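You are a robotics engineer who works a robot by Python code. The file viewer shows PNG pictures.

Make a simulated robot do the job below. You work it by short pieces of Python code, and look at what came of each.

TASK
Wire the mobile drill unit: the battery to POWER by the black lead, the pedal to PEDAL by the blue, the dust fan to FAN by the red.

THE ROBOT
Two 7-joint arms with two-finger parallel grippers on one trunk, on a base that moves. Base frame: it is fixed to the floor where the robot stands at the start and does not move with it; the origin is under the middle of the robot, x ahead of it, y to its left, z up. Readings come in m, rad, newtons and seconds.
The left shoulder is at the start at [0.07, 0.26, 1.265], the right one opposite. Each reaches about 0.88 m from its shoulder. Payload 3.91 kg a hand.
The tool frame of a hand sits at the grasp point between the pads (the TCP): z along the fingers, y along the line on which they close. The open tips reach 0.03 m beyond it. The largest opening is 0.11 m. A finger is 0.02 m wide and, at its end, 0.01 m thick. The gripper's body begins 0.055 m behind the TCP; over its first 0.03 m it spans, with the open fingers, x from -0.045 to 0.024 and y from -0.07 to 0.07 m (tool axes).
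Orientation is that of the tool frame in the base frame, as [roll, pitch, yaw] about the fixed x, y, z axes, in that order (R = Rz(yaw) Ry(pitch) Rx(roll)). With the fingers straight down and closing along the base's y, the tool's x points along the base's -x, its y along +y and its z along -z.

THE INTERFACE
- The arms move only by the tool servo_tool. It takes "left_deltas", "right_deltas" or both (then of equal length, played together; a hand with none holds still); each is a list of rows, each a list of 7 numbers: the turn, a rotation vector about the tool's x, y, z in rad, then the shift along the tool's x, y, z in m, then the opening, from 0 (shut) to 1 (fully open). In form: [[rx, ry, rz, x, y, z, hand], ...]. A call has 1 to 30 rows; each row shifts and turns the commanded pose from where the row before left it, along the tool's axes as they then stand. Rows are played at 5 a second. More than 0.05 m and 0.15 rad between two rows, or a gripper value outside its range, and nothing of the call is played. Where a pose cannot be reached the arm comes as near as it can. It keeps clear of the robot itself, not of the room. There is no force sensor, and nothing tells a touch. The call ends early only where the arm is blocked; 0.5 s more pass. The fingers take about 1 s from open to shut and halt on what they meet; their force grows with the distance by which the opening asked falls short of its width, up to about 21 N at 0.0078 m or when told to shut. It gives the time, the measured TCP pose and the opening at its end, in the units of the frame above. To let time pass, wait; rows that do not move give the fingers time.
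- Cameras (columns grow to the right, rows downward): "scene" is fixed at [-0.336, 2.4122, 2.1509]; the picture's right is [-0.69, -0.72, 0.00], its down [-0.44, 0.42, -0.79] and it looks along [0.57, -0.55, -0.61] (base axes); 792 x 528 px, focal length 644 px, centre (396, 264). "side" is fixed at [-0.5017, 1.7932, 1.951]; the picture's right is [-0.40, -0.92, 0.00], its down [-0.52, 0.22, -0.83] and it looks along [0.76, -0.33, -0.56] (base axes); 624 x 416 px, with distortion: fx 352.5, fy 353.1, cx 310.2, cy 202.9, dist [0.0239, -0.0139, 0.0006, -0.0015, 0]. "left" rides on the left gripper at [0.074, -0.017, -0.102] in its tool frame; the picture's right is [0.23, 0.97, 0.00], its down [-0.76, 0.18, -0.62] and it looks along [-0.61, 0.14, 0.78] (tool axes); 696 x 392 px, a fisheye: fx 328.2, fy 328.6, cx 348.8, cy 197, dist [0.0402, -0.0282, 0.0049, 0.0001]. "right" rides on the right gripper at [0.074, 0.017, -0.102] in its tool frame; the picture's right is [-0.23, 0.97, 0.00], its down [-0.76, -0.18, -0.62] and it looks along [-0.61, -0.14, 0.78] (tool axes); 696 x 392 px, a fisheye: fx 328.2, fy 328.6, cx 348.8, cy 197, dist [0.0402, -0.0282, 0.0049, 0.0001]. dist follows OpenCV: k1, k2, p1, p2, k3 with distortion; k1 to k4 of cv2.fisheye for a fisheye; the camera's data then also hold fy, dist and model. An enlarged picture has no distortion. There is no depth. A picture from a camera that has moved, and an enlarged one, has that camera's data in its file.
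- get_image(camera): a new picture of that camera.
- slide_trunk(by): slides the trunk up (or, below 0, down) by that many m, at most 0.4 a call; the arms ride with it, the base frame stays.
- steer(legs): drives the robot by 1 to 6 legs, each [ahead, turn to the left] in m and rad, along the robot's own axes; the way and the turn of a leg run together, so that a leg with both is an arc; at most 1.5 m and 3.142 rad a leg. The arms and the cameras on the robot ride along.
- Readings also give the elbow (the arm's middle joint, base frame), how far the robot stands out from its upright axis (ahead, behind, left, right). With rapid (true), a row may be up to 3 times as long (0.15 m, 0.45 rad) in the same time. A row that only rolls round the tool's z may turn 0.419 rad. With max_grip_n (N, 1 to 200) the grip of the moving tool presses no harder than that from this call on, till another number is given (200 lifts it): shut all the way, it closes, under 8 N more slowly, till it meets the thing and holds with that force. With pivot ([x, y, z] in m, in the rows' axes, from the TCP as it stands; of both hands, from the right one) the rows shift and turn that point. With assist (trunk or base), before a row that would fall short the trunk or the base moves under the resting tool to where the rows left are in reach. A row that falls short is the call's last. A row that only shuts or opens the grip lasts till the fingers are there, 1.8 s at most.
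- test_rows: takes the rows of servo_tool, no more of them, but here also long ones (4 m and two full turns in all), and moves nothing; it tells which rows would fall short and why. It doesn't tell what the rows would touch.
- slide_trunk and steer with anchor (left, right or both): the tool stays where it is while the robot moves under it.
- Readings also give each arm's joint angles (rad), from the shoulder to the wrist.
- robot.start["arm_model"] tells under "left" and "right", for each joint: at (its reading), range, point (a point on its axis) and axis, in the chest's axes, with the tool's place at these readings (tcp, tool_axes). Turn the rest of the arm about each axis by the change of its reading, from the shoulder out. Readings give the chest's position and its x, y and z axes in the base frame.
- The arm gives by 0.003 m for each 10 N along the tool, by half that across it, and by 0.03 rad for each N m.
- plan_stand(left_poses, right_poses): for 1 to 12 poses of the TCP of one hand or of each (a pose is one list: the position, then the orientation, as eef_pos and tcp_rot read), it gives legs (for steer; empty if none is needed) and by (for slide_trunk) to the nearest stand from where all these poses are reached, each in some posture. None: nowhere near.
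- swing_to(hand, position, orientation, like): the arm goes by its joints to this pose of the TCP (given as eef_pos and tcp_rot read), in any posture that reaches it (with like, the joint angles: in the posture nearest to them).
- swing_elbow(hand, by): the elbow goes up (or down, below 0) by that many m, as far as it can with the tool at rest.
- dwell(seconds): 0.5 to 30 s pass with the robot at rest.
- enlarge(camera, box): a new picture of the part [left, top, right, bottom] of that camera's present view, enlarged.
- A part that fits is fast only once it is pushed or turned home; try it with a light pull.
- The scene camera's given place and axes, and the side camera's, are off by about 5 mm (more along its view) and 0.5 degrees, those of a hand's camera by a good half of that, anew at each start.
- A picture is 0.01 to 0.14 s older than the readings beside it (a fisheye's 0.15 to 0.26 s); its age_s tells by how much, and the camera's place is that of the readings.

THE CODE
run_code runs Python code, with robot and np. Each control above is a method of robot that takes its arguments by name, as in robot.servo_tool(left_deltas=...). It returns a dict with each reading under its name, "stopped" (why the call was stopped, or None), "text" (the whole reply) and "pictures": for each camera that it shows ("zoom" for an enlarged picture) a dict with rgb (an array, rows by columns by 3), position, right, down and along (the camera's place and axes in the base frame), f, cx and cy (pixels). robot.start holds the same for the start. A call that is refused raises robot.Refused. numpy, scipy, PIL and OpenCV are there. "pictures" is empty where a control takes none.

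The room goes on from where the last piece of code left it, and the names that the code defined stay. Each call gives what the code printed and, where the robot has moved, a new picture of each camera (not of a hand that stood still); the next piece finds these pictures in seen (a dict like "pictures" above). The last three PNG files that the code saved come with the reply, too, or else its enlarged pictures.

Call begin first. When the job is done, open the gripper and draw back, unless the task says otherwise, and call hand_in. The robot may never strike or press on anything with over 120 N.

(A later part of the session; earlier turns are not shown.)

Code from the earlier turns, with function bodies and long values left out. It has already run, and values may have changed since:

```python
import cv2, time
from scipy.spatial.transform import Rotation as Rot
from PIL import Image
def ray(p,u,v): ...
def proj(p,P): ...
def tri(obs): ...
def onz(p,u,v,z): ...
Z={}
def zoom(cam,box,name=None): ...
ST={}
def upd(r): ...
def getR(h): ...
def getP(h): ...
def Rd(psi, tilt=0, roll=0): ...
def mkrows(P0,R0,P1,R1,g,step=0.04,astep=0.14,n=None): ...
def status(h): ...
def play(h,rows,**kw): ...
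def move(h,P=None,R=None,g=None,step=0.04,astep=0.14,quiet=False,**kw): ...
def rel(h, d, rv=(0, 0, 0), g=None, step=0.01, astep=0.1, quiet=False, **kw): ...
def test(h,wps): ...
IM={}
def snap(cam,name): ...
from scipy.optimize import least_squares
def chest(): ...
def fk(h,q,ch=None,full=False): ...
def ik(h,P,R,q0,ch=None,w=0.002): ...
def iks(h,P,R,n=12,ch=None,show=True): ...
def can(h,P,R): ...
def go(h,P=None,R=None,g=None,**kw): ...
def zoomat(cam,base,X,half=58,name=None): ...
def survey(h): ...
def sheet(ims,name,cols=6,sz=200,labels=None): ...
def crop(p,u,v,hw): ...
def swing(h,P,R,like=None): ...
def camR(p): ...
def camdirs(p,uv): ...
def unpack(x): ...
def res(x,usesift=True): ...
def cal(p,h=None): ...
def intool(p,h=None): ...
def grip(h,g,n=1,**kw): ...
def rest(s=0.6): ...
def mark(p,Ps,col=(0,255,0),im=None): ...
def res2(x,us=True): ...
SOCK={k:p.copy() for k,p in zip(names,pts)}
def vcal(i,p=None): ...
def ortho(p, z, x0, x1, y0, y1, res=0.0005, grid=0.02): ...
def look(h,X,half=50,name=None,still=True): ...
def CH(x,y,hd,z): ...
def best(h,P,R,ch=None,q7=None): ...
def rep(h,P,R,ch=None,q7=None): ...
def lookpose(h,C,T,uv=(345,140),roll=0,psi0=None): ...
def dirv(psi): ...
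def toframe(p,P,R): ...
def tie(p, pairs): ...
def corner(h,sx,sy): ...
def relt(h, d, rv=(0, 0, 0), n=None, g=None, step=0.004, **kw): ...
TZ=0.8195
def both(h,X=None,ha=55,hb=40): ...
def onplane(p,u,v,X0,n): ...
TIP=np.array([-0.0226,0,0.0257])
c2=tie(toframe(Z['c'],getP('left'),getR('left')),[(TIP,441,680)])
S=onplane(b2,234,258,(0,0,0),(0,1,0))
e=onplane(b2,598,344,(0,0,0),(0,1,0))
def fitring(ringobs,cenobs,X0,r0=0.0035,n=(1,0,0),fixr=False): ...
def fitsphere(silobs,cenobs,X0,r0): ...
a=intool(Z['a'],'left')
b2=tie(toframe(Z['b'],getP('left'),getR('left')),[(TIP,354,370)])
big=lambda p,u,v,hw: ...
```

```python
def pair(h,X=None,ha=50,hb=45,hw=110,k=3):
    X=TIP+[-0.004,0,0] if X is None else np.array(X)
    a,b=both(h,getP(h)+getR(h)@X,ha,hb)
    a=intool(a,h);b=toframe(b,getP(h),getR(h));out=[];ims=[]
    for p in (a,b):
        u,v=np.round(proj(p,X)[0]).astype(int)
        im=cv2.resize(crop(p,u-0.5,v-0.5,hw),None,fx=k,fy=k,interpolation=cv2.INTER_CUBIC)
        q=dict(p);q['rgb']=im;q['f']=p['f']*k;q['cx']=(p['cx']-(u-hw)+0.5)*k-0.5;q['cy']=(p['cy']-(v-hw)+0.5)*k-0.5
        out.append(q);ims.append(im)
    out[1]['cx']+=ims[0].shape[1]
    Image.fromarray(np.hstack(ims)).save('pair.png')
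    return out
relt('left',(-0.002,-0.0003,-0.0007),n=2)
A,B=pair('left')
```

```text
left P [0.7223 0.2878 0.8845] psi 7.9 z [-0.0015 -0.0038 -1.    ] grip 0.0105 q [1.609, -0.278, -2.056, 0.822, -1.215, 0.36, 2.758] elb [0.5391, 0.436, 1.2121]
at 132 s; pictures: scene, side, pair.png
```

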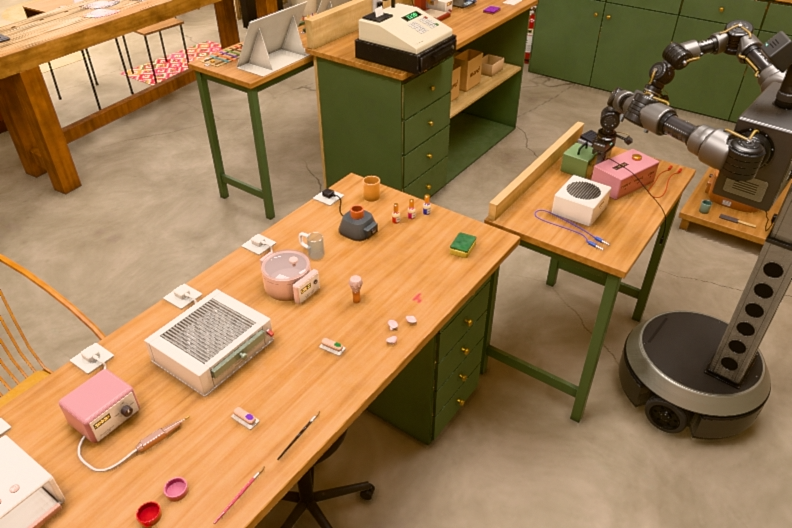

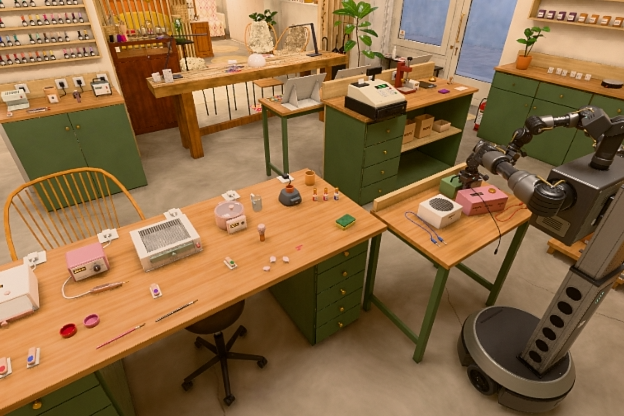

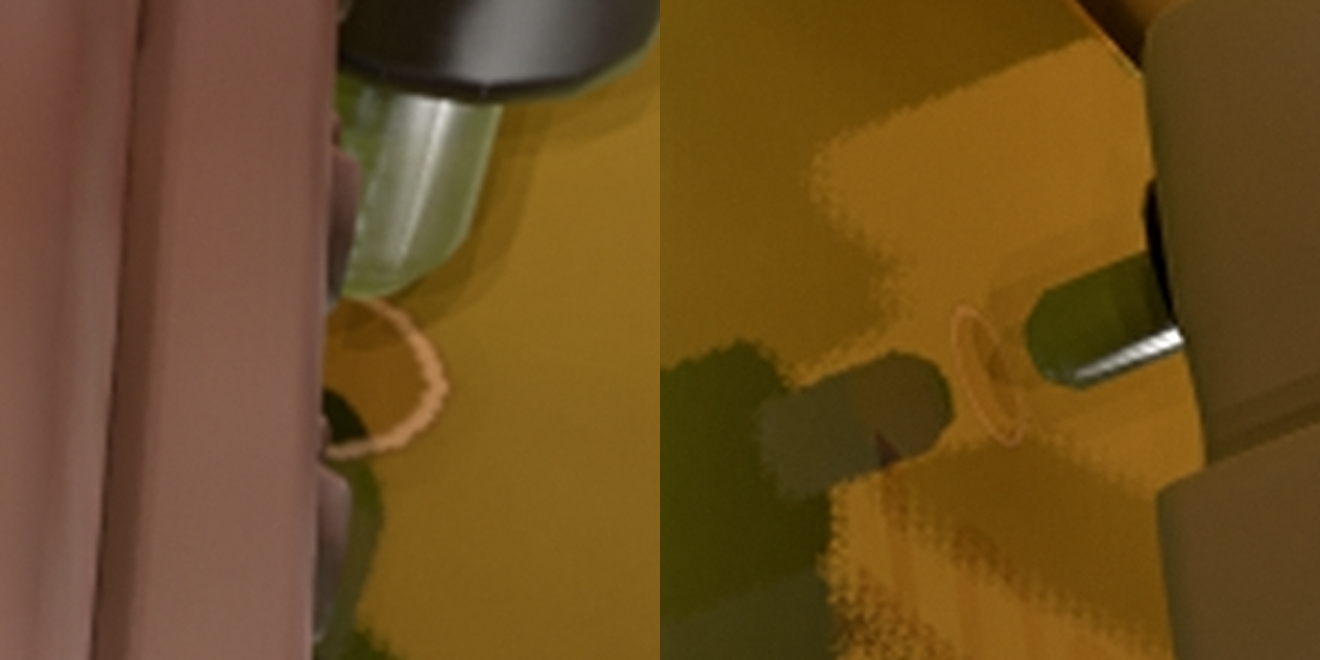

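```python
B2=tie(B,[(TIP,1077,336)])
S,e=fitring([(A,441,388),(A,370,303),(A,340,455),(A,400,441),(A,415,335),(B2,962,308),(B2,1014,443)],[(B2,988,375)],[-0.03,0,0.026]);print(S,e)
T,e=fitsphere([(A,473,210),(A,440,270),(A,372,299)],[(B2,1077,336)],TIP,0.00275);print(T,e)
d=S[:3]-T;print(d)
if np.hypot(d[1],d[2])<0.0008:
    relt('left',(-0.001,d[1],d[2]),n=2)
    relt('left',(-0.006,0,0),n=6)
    A,B=pair('left')
```

```text
tie shifts mm [[-0.1, -1.1, 1.4]]
[-0.0274 -0.0006  0.0251  0.0035] [ 0.05  0.01 -0.16 -0.12  0.05  0.02  0.14  0.16  0.01  0.08  0.  ]
[-0.0224 -0.0002  0.0257] [ 0.07 -0.04 -0.18  0.15 -0.02  0.12  0.   -0.   -0.  ]
[-0.005  -0.0004 -0.0006]
left P [0.7236 0.2877 0.8849] psi 7.9 z [-0.0015 -0.0038 -1.    ] grip 0.0105 q [1.609, -0.283, -2.061, 0.808, -1.215, 0.368, 2.751] elb [0.5414, 0.4344, 1.2124]
left P [0.7279 0.288  0.8848] psi 7.8 z [-0.0052 -0.0064 -1.    ] grip 0.0105 q [1.606, -0.3, -2.082, 0.761, -1.215, 0.4, 2.724] elb [0.5403, 0.4239, 1.2121]
at 135 s; pictures: scene, left, side, pair.png
```

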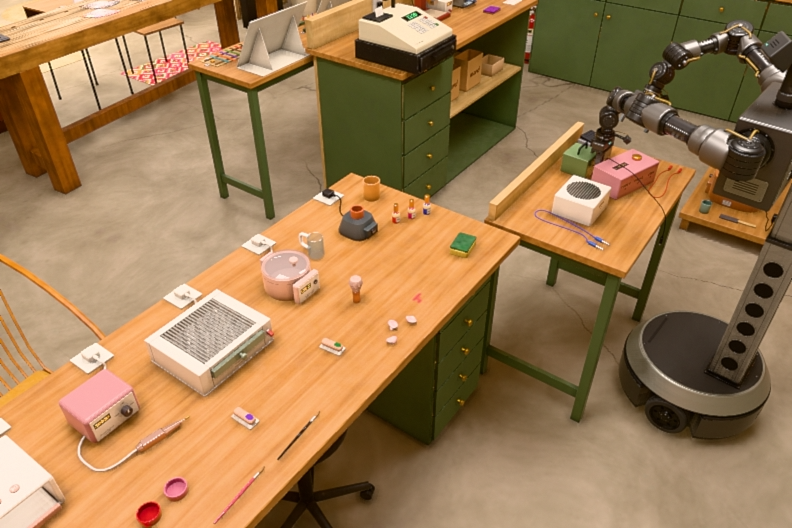

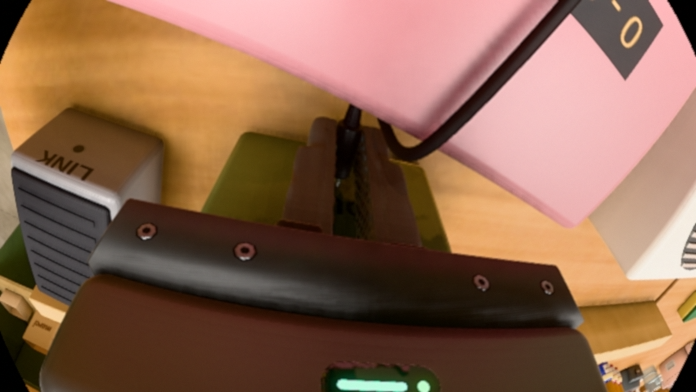

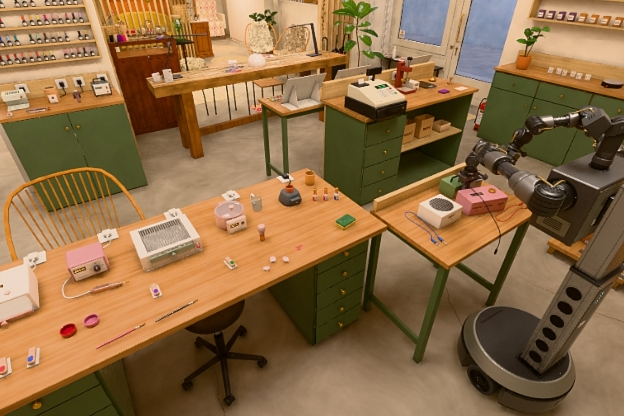

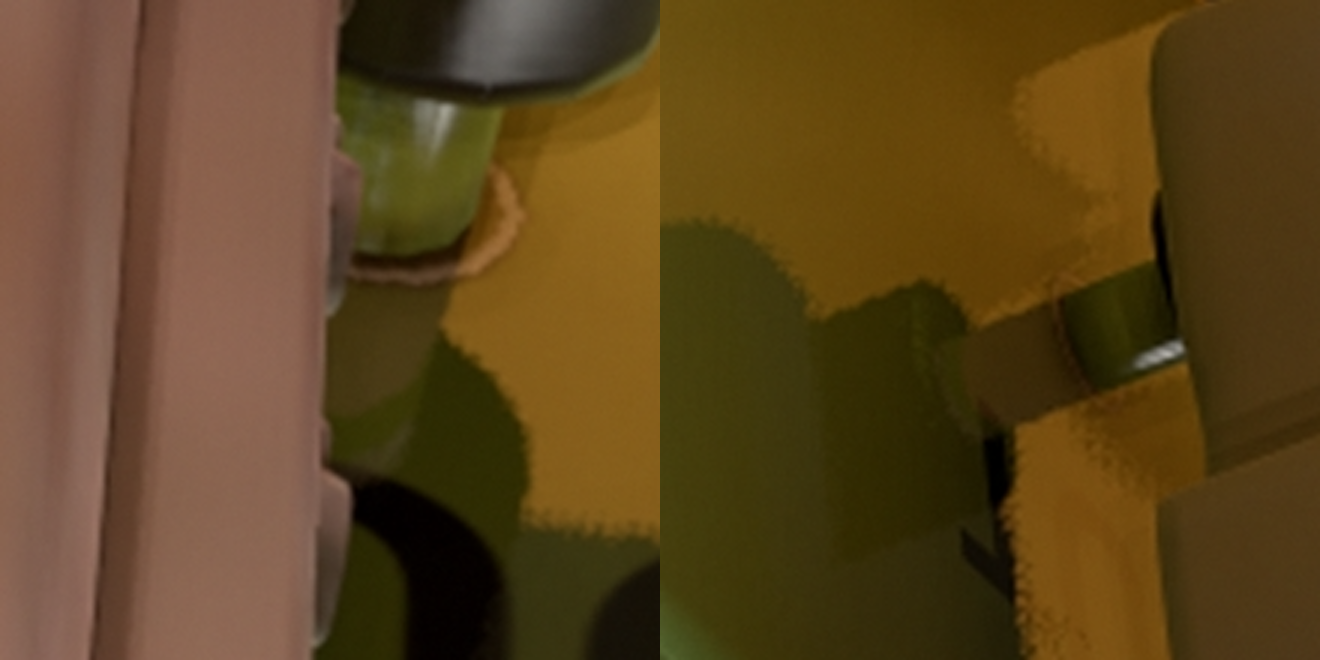

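```python
BOX=[240,80,400,240]
ref=zoom('right',BOX)
relt('left',(-0.004,0,0),n=4)
A,B=pair('left')
cur=zoom('right',BOX)
Image.fromarray(np.hstack([ref['rgb'],cur['rgb']])).save('b.png')
```

```text
left P [0.7308 0.2875 0.8851] psi 7.7 z [-0.0094 -0.0049 -0.9999] grip 0.0105 q [1.599, -0.321, -2.108, 0.71, -1.216, 0.435, 2.7] elb [0.5361, 0.4217, 1.2051]
at 136 s; pictures: scene, side, pair.png, b.png
```

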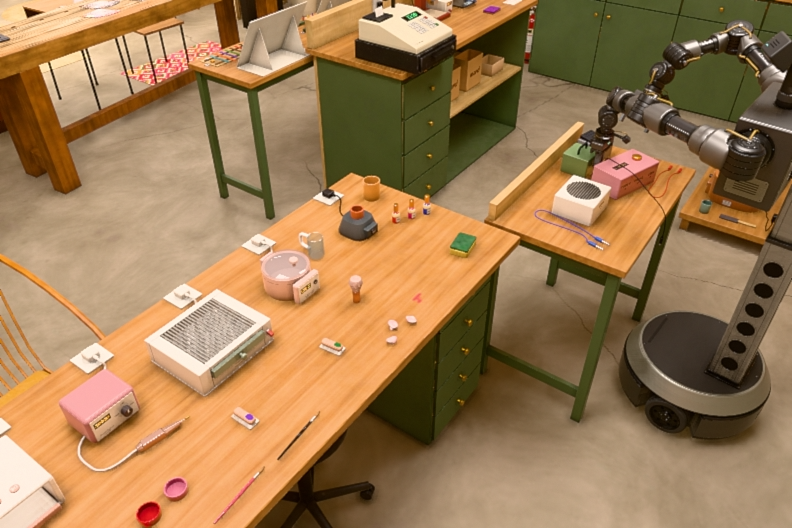

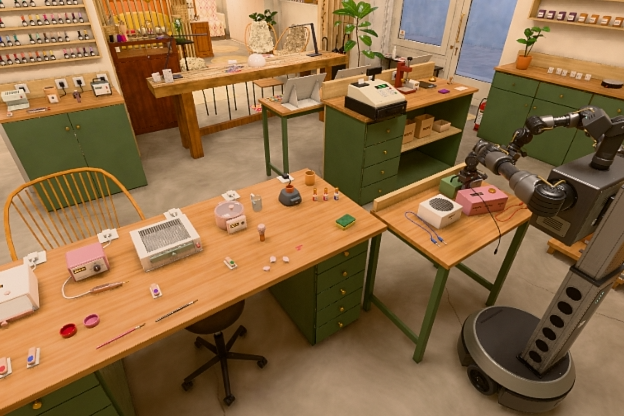

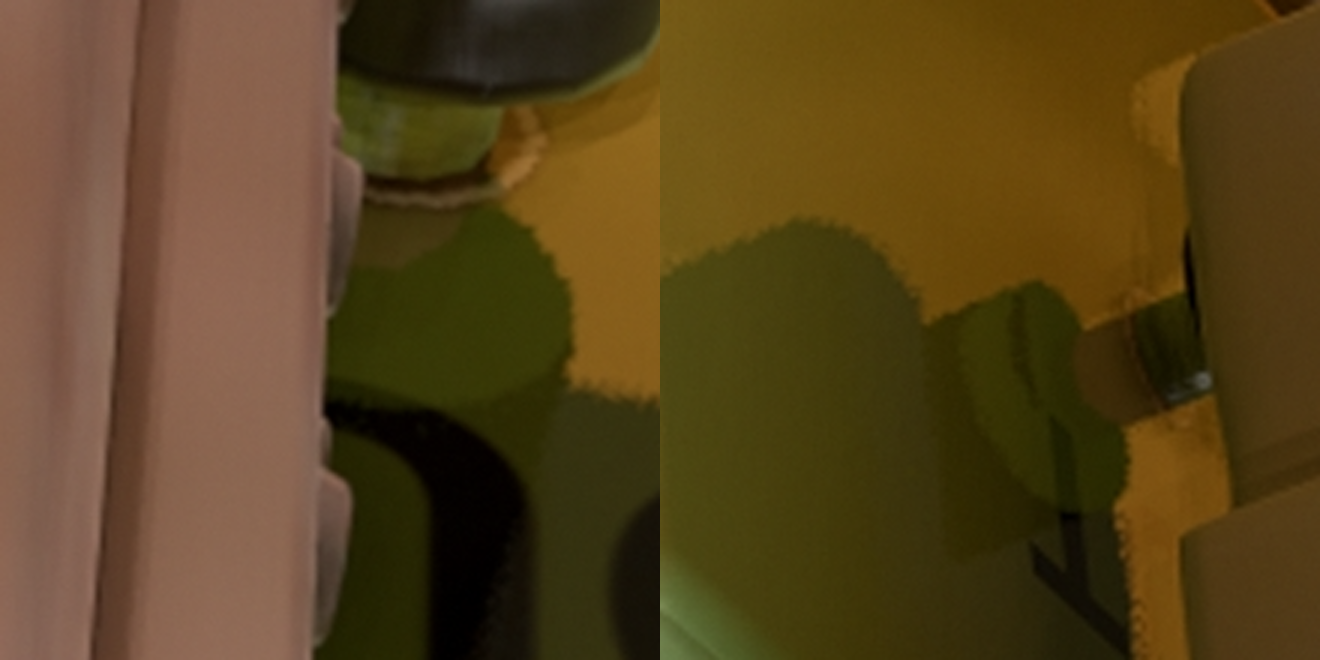

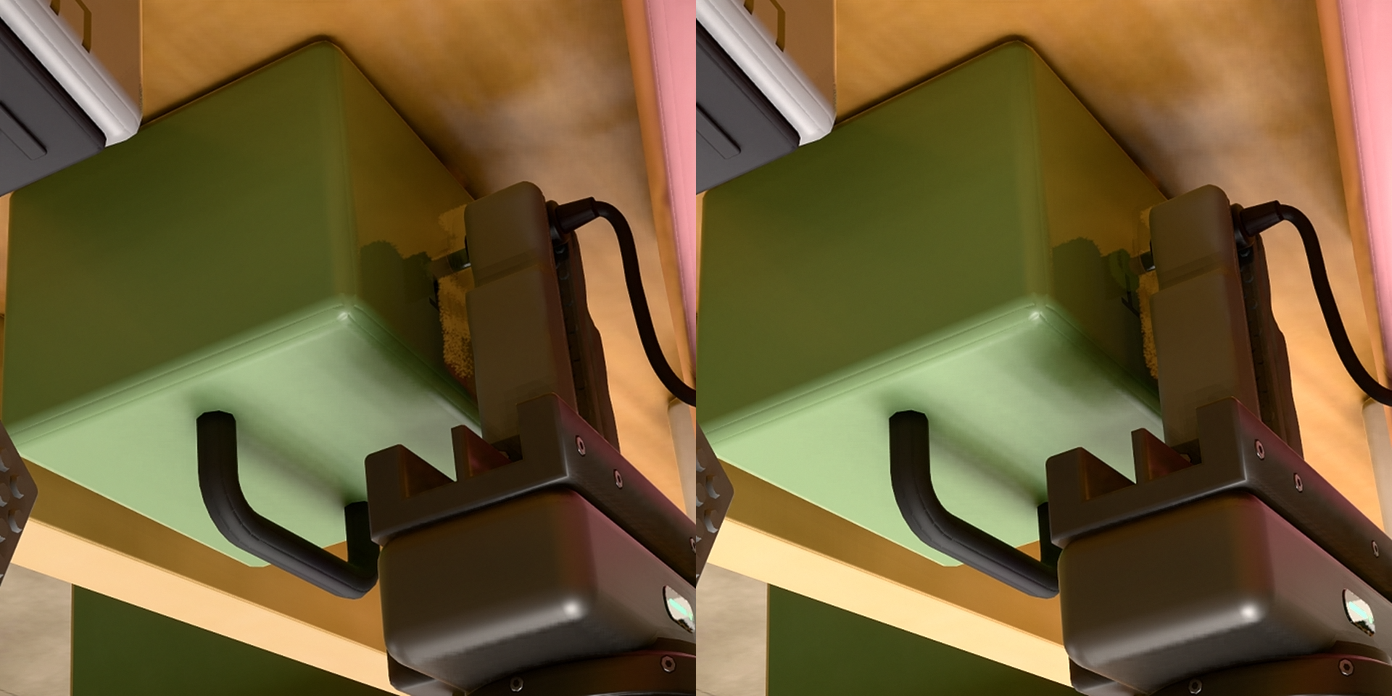

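```python
relt('left',(-0.0045,0,0),n=5)
A,B=pair('left',TIP+[0.003,0,0])
cur=zoom('right',BOX)
Image.fromarray(np.hstack([ref['rgb'],cur['rgb']])).save('b.png')
```

```text
left P [0.7351 0.2891 0.8854] psi 7.7 z [-0.0104 -0.005  -0.9999] grip 0.0105 q [1.595, -0.339, -2.135, 0.665, -1.213, 0.466, 2.681] elb [0.5347, 0.4136, 1.2031]
at 138 s; pictures: scene, left, side, pair.png, b.png
```

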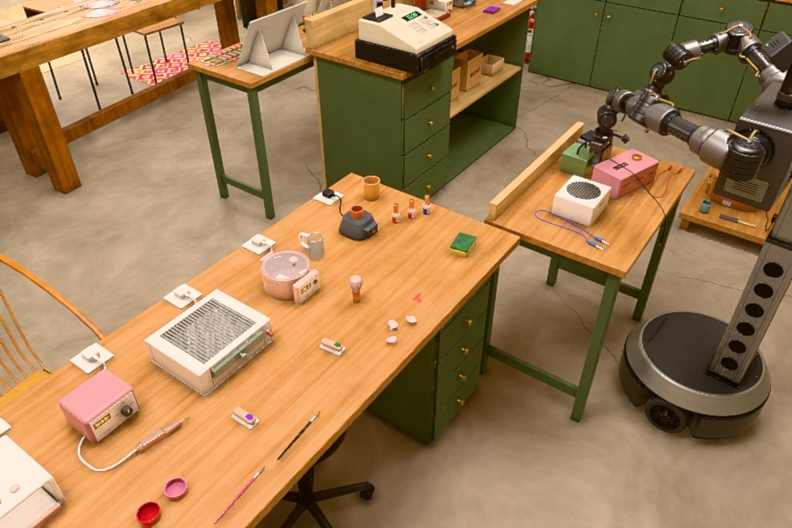

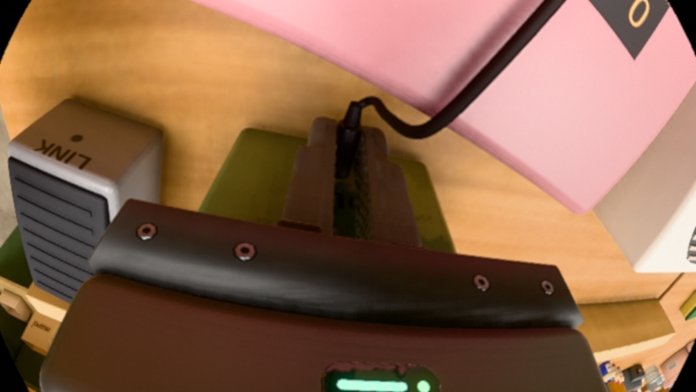

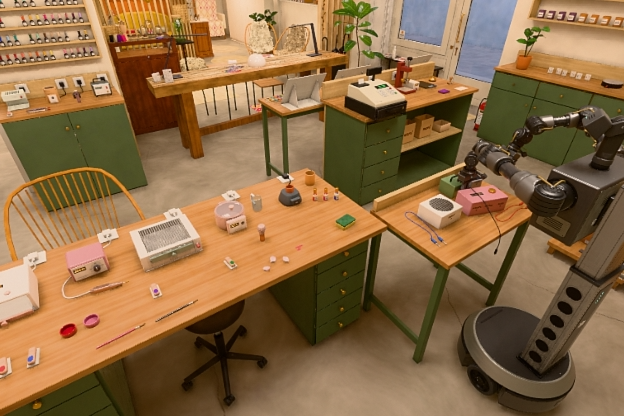

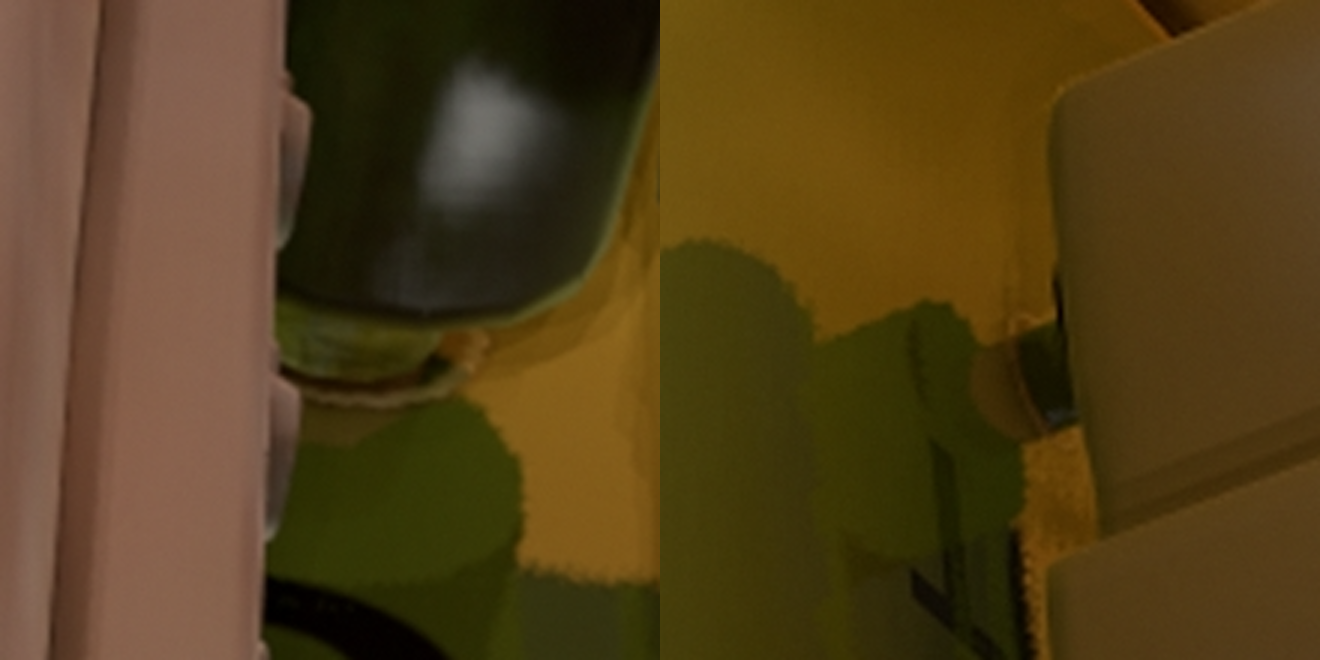

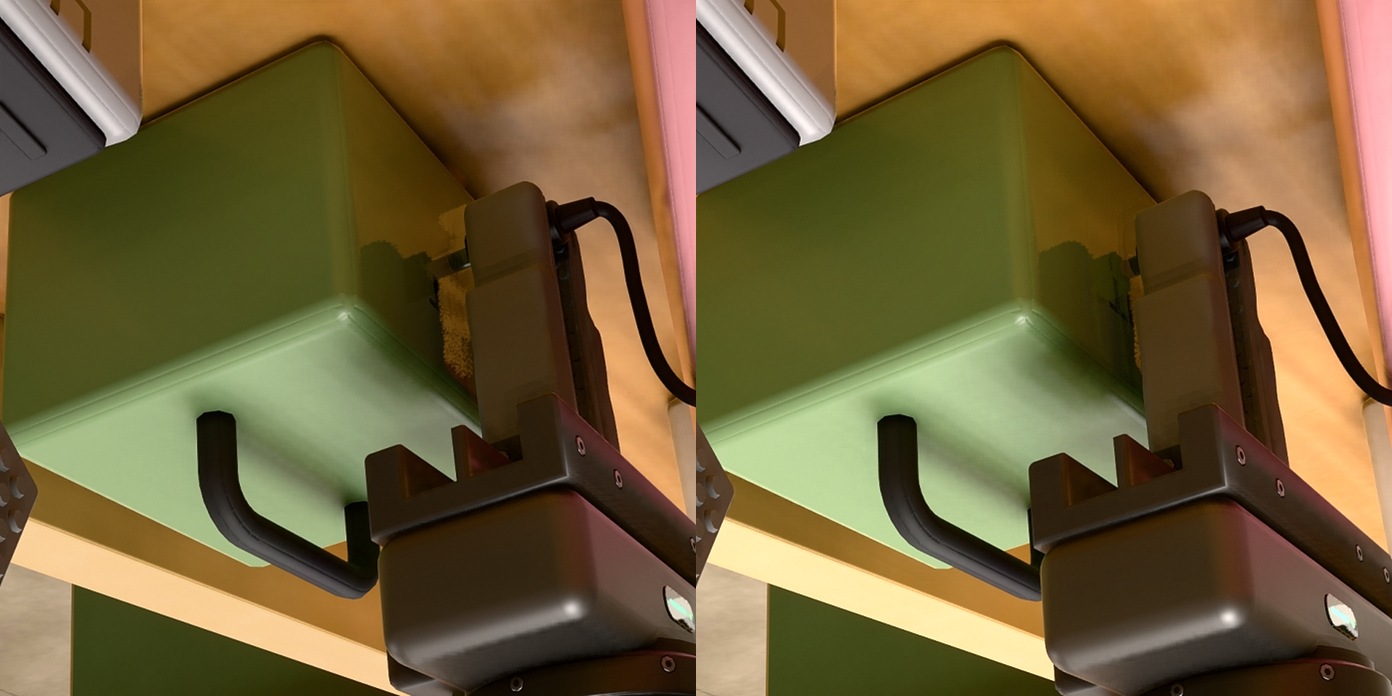

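```python
f=cal(snap('right','R3'))
a=ortho(f,TZ,0.70,0.96,0.0,0.50);b=ortho(cal(IM['R1']),TZ,0.70,0.96,0.0,0.50)
Image.fromarray(np.vstack([a,b])).save('a.png')
z1=cal(zoom('right',[20,0,330,260]),'right')
z2=zoom('scene',[550,110,640,190])
```

```text
at 138 s; pictures: a.png
```

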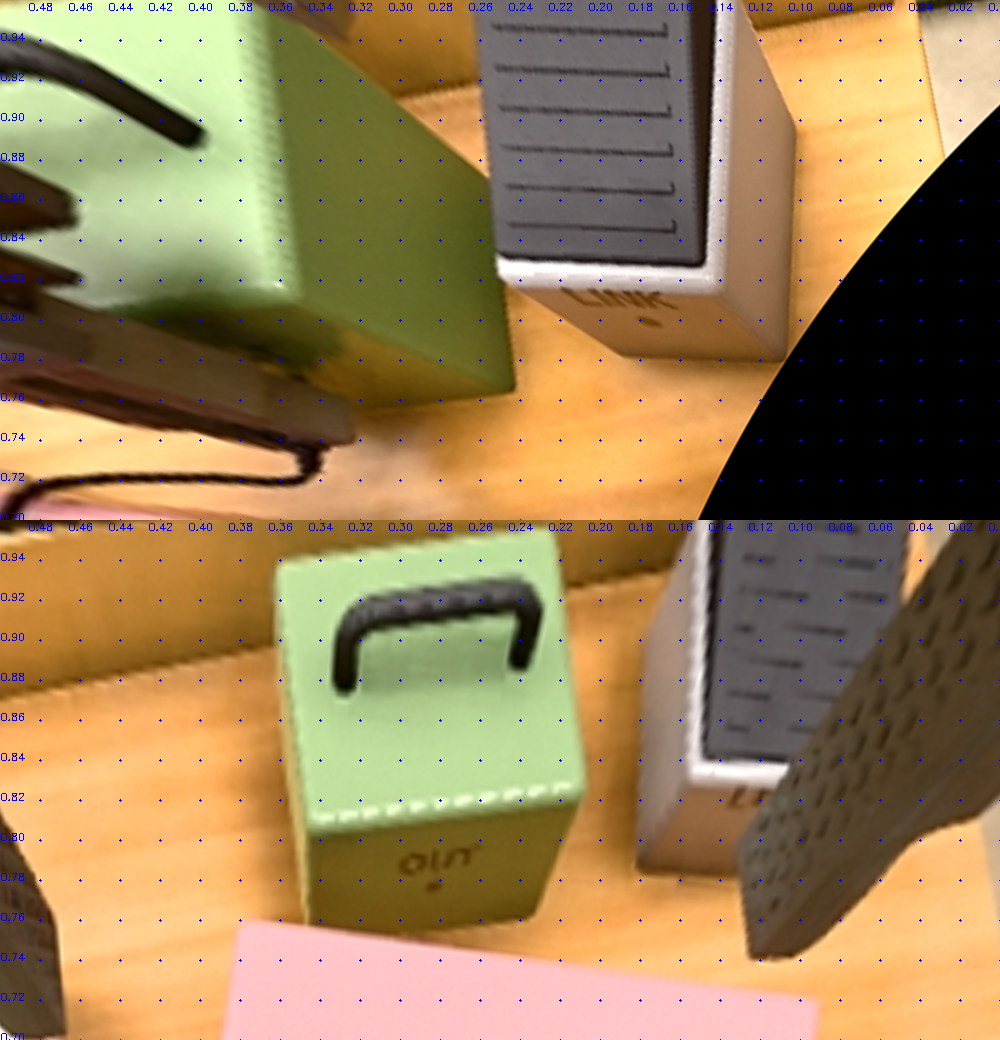

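```python
from scipy.spatial.distance import cdist
def handpts(h,P,R,w=0.0):
    # spheres (centre, radius) for the hand
    S=[]
    for z in np.arange(0.022,-0.056,-0.01):
        for s in(-1,1): S.append([0,s*(w/2+0.006+(0.004 if z<0.005 else 0)),z,0.011])
    for x in(-0.033,-0.01,0.012):
        for y in np.linspace(-0.058,0.058,7):
            for z in(-0.067,-0.09,-0.112): S.append([x,y,z,0.013])
    for z in(-0.14,-0.16): S.append([0,0,z,0.042])
    S.append([0,0,-0.19,0.05]);sg=-1 if h=='left' else 1
    S.append([0.08,0.018*sg,-0.11,0.028]);S.append([0.055,0.01*sg,-0.135,0.018])
    S=np.array(S);return np.c_[S[:,:3]@R.T+P,S[:,3]]
def armpts(h,q,ch=None,w=0.0):
    P,R,pts=fk(h,q,ch,True);S=[handpts(h,P,R,w)]
    for a,b,r in((pts[1],pts[3],0.065),(pts[3],pts[4],0.052),(pts[4],pts[5],0.05)):
        S.append(np.array([np.r_[a+(b-a)*t,r] for t in np.linspace(0,1,8)]))
    return np.vstack(S)
def gap(A,B): return (cdist(A[:,:3],B[:,:3])-A[:,3:4]-B[:,3][None]).min()
BOXES={'drill':((0.6235,0.2695),-7.8,0.065,0.115,0.916),'knob':((0.617,0.208),0,0.02,0.02,0.94),'batt':((0.803,0.298),7.75,0.053,0.055,0.905),'handle':((0.806,0.298),7.75,0.006,0.041,0.94),'pedal':((0.835,0.143),-2.7,0.06,0.043,0.92),'fan':((0.635,0.543),11,0.075,0.083,0.908),'rail':((0.926,0.30),10.5,0.015,0.45,0.89)}
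def boxgaps(A,boxes=None):
    o={}
    for k,(c,psi,hx,hy,top) in (boxes or BOXES).items():
        f=dirv(psi)[:2];l=np.array([-f[1],f[0]]);d=A[:,:2]-c
        e=np.c_[np.abs(d@f)-hx,np.abs(d@l)-hy,A[:,2]-top]
        o[k]=round(float((np.linalg.norm(np.maximum(e,0),axis=1)+np.minimum(e.max(1),0)-A[:,3]).min()),3)
    o['table']=round(float((A[:,2]-A[:,3]).min()-TZ),3)
    return o
print('pedal top rear',tri([(cal(Z['r1a']),257,548),(cal(IM['R3']),171,156)]))
LA=armpts('left',ST['left_joint angles'],w=0.011)
print('now',gap(LA,armpts('right',ST['right_joint angles'],w=0.11)),boxgaps(LA))
def Rflip(psi,tilt,roll): return Rd(psi,tilt,roll)@np.diag([-1.,-1,1])
for tip,tilt,roll in [((0.875,0.295,0.88),10,25),((0.875,0.29,0.885),15,30),((0.875,0.285,0.89),15,35),((0.835,0.275,0.905),0,35),((0.835,0.275,0.905),0,45),((0.835,0.27,0.905),-5,40)]:
    R=Rflip(8,tilt,roll);P=np.array(tip)-R[:,2]*0.03
    q,e,m=best('right',P,R,q7=-0.4);A_=armpts('right',q)
    print(tip,tilt,roll,R[:,2],q.round(2),round(e,4),round(m,2),'gap %.3f'%gap(LA,A_),boxgaps(A_))
```

```text
pedal top rear (array([0.8904, 0.1783, 0.9036]), [0.0014, 0.0014])
now 0.0917919238001602 {'drill': 0.026, 'knob': 0.039, 'batt': 0.005, 'handle': 0.022, 'pedal': 0.043, 'fan': 0.122, 'rail': 0.139, 'table': 0.032}
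(0.875, 0.295, 0.88) 10 25 [ 0.114   0.4363 -0.8925] [ 1.55 -0.05 -2.19  0.5  -0.7   0.71 -0.6 ] 0.0 0.35 gap 0.003 {'drill': 0.134, 'knob': 0.18, 'batt': 0.001, 'handle': 0.014, 'pedal': 0.008, 'fan': 0.201, 'rail': 0.026, 'table': 0.054}
(0.875, 0.29, 0.885) 15 30 [ 0.1891  0.5143 -0.8365] [ 1.48  0.11 -1.73  0.68 -0.87  0.34 -0.84] 0.0 0.51 gap 0.013 {'drill': 0.13, 'knob': 0.174, 'batt': -0.001, 'handle': 0.014, 'pedal': -0.002, 'fan': 0.21, 'rail': 0.028, 'table': 0.058}
(0.875, 0.285, 0.89) 15 35 [ 0.1792  0.5847 -0.7912] [ 1.46  0.17 -1.67  0.72 -0.84  0.37 -0.85] 0.0 0.57 gap 0.017 {'drill': 0.134, 'knob': 0.175, 'batt': -0.001, 'handle': 0.021, 'pedal': -0.007, 'fan': 0.224, 'rail': 0.029, 'table': 0.062}
(0.835, 0.275, 0.905) 0 35 [-0.0798  0.568  -0.8192] [ 1.57  0.08 -2.05  0.62 -0.79  0.86 -0.71] 0.0 0.49 gap 0.007 {'drill': 0.13, 'knob': 0.165, 'batt': -0.008, 'handle': 0.009, 'pedal': 0.018, 'fan': 0.218, 'rail': 0.07, 'table': 0.078}
(0.835, 0.275, 0.905) 0 45 [-0.0984  0.7002 -0.7071] [ 1.51  0.15 -1.95  0.62 -0.71  0.92 -0.74] 0.0 0.56 gap 0.007 {'drill': 0.128, 'knob': 0.165, 'batt': -0.01, 'handle': 0.009, 'pedal': -0.0, 'fan': 0.22, 'rail': 0.07, 'table': 0.076}
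(0.835, 0.27, 0.905) -5 40 [-0.1754  0.622  -0.7631] [ 1.55  0.06 -2.26  0.51 -0.47  1.15 -0.49] 0.0 0.3 gap 0.015 {'drill': 0.134, 'knob': 0.174, 'batt': -0.009, 'handle': 0.009, 'pedal': 0.008, 'fan': 0.223, 'rail': 0.069, 'table': 0.077}
at 138 s; pictures: none, as the robot has not moved
```

```python
BOXES['pedal']=((0.835,0.143),-2.7,0.06,0.043,0.908)
Pl,Rl=getP('left'),getR('left');piv=Pl+Rl@TIP
Rl2=Rl@Rot.from_rotvec([np.radians(11),0,0]).as_matrix();Pl2=piv-Rl2@TIP
q,e,m=ik('left',Pl2,Rl2,np.array(ST['left_joint angles']));LA=armpts('left',q,w=0.011);print(q,e,m,Rl2[:,2],boxgaps(LA))
for tip,tilt,roll in [((0.875,0.295,0.885),10,22),((0.877,0.295,0.885),14,20),((0.877,0.29,0.885),14,24)]:
    R=Rflip(8,tilt,roll);P=np.array(tip)-R[:,2]*0.03
    q,e,m=best('right',P,R,q7=-0.4);A_=armpts('right',q)
    print(tip,tilt,roll,R[:,2],q.round(2),round(e,4),round(m,2),'gap %.3f'%gap(LA,A_),boxgaps(A_))
```

```text
[ 1.5302 -0.1167 -1.8017  0.8773 -1.2034  0.2202  2.6376] 2.816258879849334e-05 0.26263837165300497 [ 0.0154 -0.194  -0.9809] {'drill': 0.013, 'knob': 0.056, 'batt': 0.004, 'handle': 0.019, 'pedal': 0.072, 'fan': 0.101, 'rail': 0.133, 'table': 0.031}
(0.875, 0.295, 0.885) 10 22 [ 0.1206  0.3895 -0.9131] [ 1.57 -0.08 -2.25  0.49 -0.71  0.72 -0.57] 0.0 0.32 gap 0.025 {'drill': 0.135, 'knob': 0.185, 'batt': 0.002, 'handle': 0.018, 'pedal': 0.029, 'fan': 0.198, 'rail': 0.027, 'table': 0.06}
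(0.877, 0.295, 0.885) 14 20 [ 0.1934  0.3623 -0.9118] [ 1.56 -0.04 -2.01  0.56 -0.87  0.46 -0.73] 0.0 0.36 gap 0.017 {'drill': 0.128, 'knob': 0.179, 'batt': 0.002, 'handle': 0.014, 'pedal': 0.029, 'fan': 0.191, 'rail': 0.025, 'table': 0.06}
(0.877, 0.29, 0.885) 14 24 [ 0.1846  0.4245 -0.8864] [ 1.53  0.02 -1.9   0.6  -0.88  0.42 -0.78] 0.0 0.42 gap 0.017 {'drill': 0.131, 'knob': 0.178, 'batt': 0.002, 'handle': 0.015, 'pedal': 0.02, 'fan': 0.202, 'rail': 0.026, 'table': 0.059}
at 138 s; pictures: none, as the robot has not moved
```

```python
relt('left',(0.002,0,0),n=2)
relt('left',(0,0,0),(np.radians(11),0,0),n=6,pivot=[float(x) for x in TIP])
def pathcheck(h,wps,w=None,boxes=None,n=6):
    o='left' if h=='right' else 'right'
    OA=armpts(o,ST[o+'_joint angles'],w=ST[o+'_grip_width']);q=np.array(ST[h+'_joint angles']);P0,R0=getP(h),getR(h)
    w=ST[h+'_grip_width'] if w is None else w
    for P,R in wps:
        P=np.array(P,float);rv=Rot.from_matrix(R0.T@R).as_rotvec();g=9;bg={};em=0;mm=9
        for t in np.linspace(0,1,n+1)[1:]:
            q,e,m=ik(h,P0+(P-P0)*t,R0@Rot.from_rotvec(rv*t).as_matrix(),q,w=0.001);A_=armpts(h,q,w=w)
            g=min(g,gap(A_,OA));em=max(em,e);mm=min(mm,m)
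            for k,v in boxgaps(A_,boxes).items(): bg[k]=min(bg.get(k,9),v)
        print(P,'err %.4f margin %.2f gap %.3f'%(em,mm,g),{k:v for k,v in bg.items() if v<0.05},q.round(2));P0,R0=P,R
Rs=Rflip(8,9,22);Ps=np.array((0.880,0.295,0.885))-Rs[:,2]*0.03
W=[((0.68,0.05,1.06),Rd(100,10)),((0.74,0.06,1.05),Rflip(8,5,15)),((0.85,0.15,1.0),Rs),(Ps-Rs[:,2]*0.06,Rs),(Ps,Rs)]
pathcheck('right',W,w=0);test('right',W)
A,B=pair('left',TIP+[0.003,0,0])
```

```text
left P [0.7351 0.2891 0.8853] psi 7.8 z [-0.0053 -0.0054 -1.    ] grip 0.0105 q [1.597, -0.332, -2.124, 0.681, -1.213, 0.45, 2.688] elb [0.5339, 0.4175, 1.2064]
left P [0.734  0.2933 0.8836] psi 7.8 z [ 0.0231 -0.19   -0.9815] grip 0.0105 q [1.578, -0.113, -1.923, 0.955, -1.1, 0.288, 2.744] elb [0.5492, 0.4975, 1.2042]
[0.68 0.05 1.06] err 0.0000 margin 0.33 gap 0.122 {} [ 2.12  0.66 -2.1   1.81 -1.14  0.46  1.08]
[0.74 0.06 1.05] err 0.0000 margin 0.33 gap 0.162 {} [ 2.01  0.65 -2.03  1.61 -1.1   0.42 -0.58]
[0.85 0.15 1.  ] err 0.0000 margin 0.39 gap 0.092 {} [ 1.75  0.34 -1.94  0.99 -1.01  0.51 -0.78]
[0.8707 0.2601 0.9674] err 0.0000 margin 0.39 gap 0.037 {'batt': 0.031, 'handle': 0.042, 'pedal': 0.047} [ 1.67 -0.01 -2.13  0.59 -0.87  0.7  -0.68]
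[0.8769 0.2834 0.9125] err 0.0000 margin 0.17 gap 0.034 {'batt': 0.008, 'handle': 0.022, 'pedal': 0.029, 'rail': 0.022} [ 1.57 -0.11 -2.39  0.45 -0.57  0.83 -0.45]
every row is in reach
at 141 s; pictures: scene, left, side, pair.png
```

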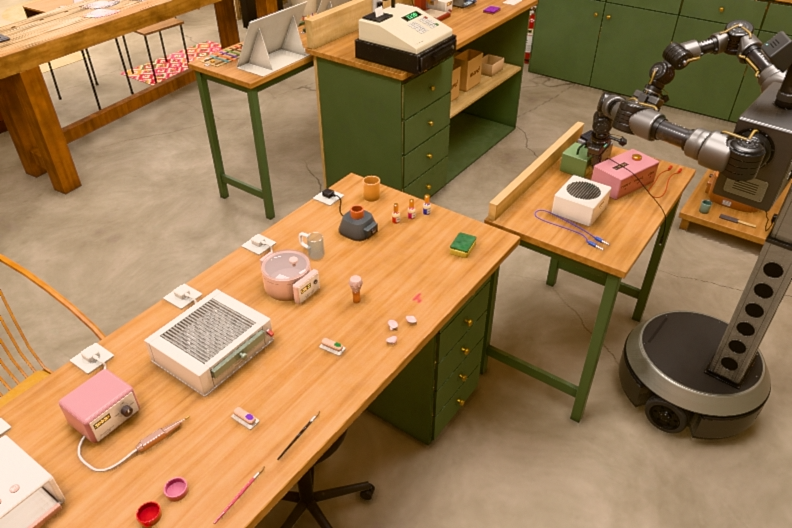

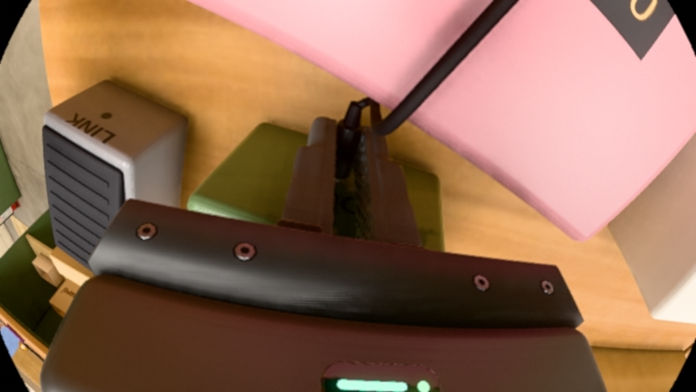

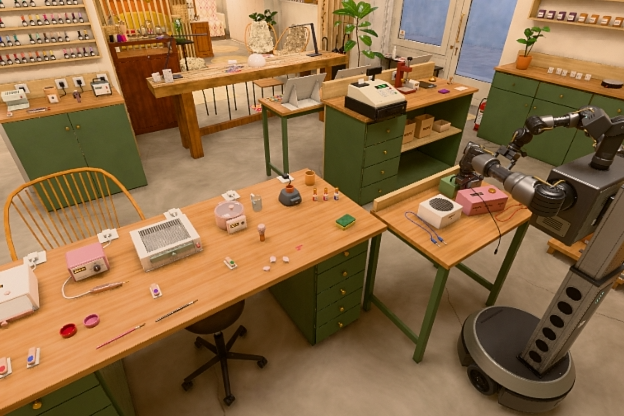

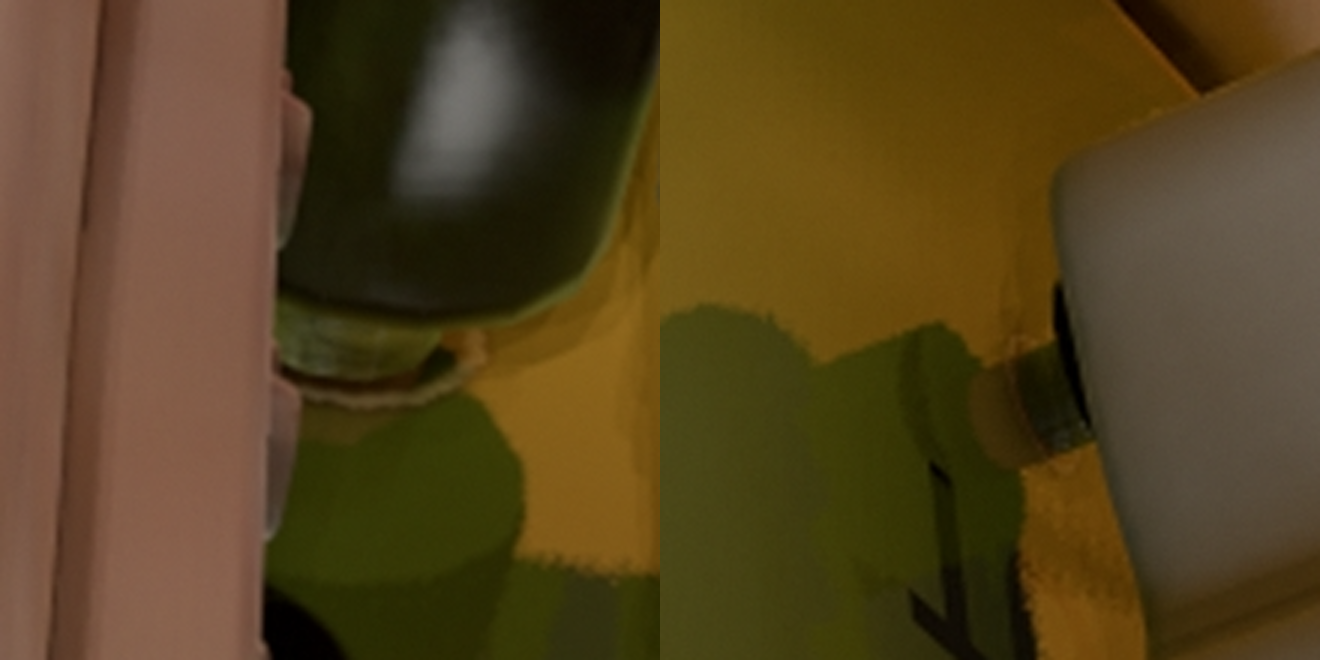

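```python
grip('right',0.0,3)
for P,R in W[:4]:
    if not go('right',P,R,step=0.025): break
rest();f=cal(snap('right','tmp'))
z=zoom('scene',[550,100,650,190])
```

```text
right P [0.6811 0.0516 1.0594] psi 100.2 z [-0.034   0.1688 -0.9851] grip 0.0 q [2.164, 0.637, -2.176, 1.81, -1.075, 0.487, 1.096] elb [0.523, -0.1666, 1.3738]
right P [0.7401 0.0585 1.05  ] psi -173.3 z [ 0.0544  0.2717 -0.9609] grip 0.0 q [2.087, 0.628, -2.176, 1.634, -0.965, 0.468, -0.532] elb [0.5346, -0.1584, 1.3548]
right P [0.8486 0.1496 1.0014] psi -175.2 z [ 0.102   0.3878 -0.9161] grip 0.0 q [1.831, 0.333, -2.149, 1.063, -0.808, 0.599, -0.618] elb [0.595, -0.0528, 1.2917]
right P [0.8729 0.2598 0.9667] psi -175.2 z [ 0.102   0.3878 -0.9161] grip 0.0 q [1.696, -0.002, -2.22, 0.641, -0.764, 0.737, -0.571] elb [0.6, 0.0776, 1.2394]
at 151 s; pictures: scene, right, side, 350_zoom.png
```

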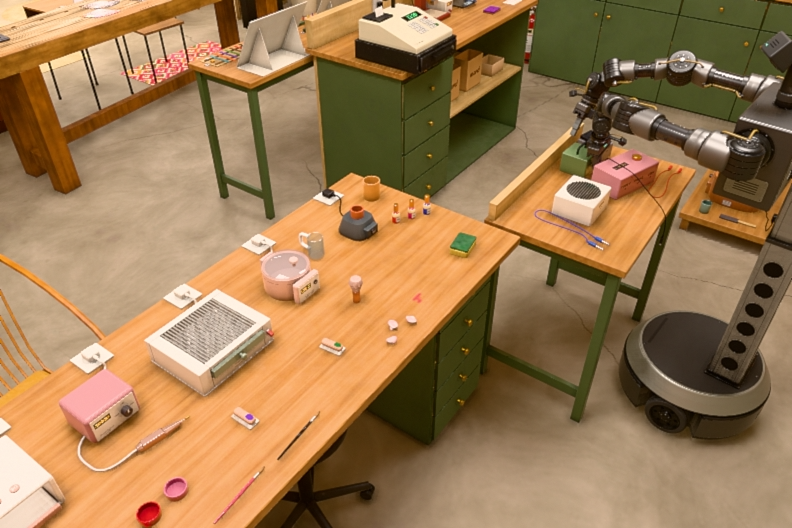

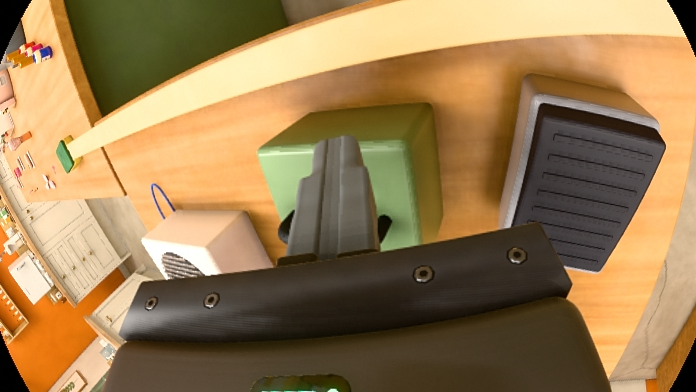

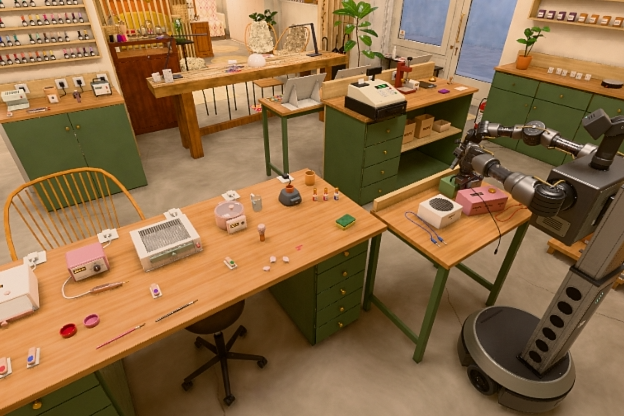

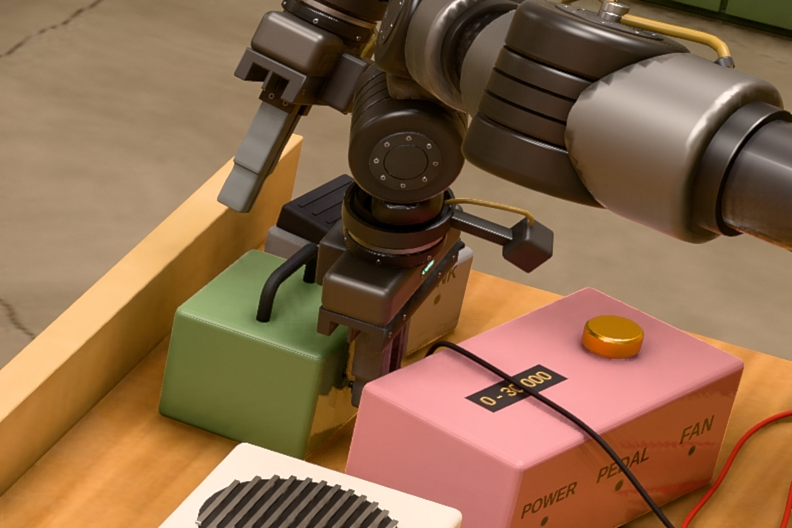

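```python
print('batt back top',onz(f,258,151,0.903),onz(f,408,142,0.903),' bottom',onz(f,432,102,TZ),onz(f,310,112,TZ))
print('pedal plate corners',tri([(f,541,105),(cal(IM['R3']),171,156),(cal(Z['r1a']),257,548)]),tri([(f,665,141),(cal(IM['R3']),116,117)]))
print('rail front top', onz(f,350,53,0.89),onz(f,350,53,0.90))
e1,e2=onz(f,258,151,0.903),onz(f,408,142,0.903)
print(Rs.T@(e1-Ps),Rs.T@(e2-Ps))
```

```text
batt back top [0.8519 0.3571 0.903 ] [0.8675 0.2475 0.903 ]  bottom [0.8663 0.2488 0.8195] [0.8523 0.3602 0.8195]
pedal plate corners (array([0.8938, 0.1784, 0.9013]), [0.0017, 0.0027, 0.0017]) (array([0.8878, 0.1048, 0.9014]), [0.0016, 0.0016])
rail front top [0.9155 0.2837 0.89  ] [0.9169 0.2793 0.9   ]
[-0.0202 -0.0674  0.0347] [-0.0135  0.0353 -0.0062]
at 151 s; pictures: none, as the robot has not moved
```

```python
go('right',Ps,Rs,step=0.01)
rest();f=cal(snap('right','tmp'))
A0=look('left',getP('left')+getR('left')@(TIP+[0.003,0,0]),50,'a0',False)
relt('right',(-0.005,0,0),n=4)
rest();f=cal(snap('right','tmp'))
A1=look('left',getP('left')+getR('left')@(TIP+[0.003,0,0]),50,'a1',False)
z=zoom('scene',[550,100,650,190])
Image.fromarray(np.hstack([A0['rgb'],A1['rgb']])).save('a.png');Image.fromarray(z['rgb']).save('b.png')
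```

```text
right P [0.8755 0.2826 0.9123] psi -175.5 z [ 0.1048  0.3873 -0.916 ] grip 0.0 q [1.557, -0.12, -2.344, 0.41, -0.648, 0.827, -0.515] elb [0.59, 0.1151, 1.1857]
right P [0.8749 0.2834 0.9123] psi -175.7 z [ 0.1106  0.3873 -0.9153] grip 0.0 q [1.571, -0.099, -2.299, 0.464, -0.674, 0.773, -0.539] elb [0.5929, 0.1095, 1.191]
at 155 s; pictures: scene, right, side, a.png, b.png
```

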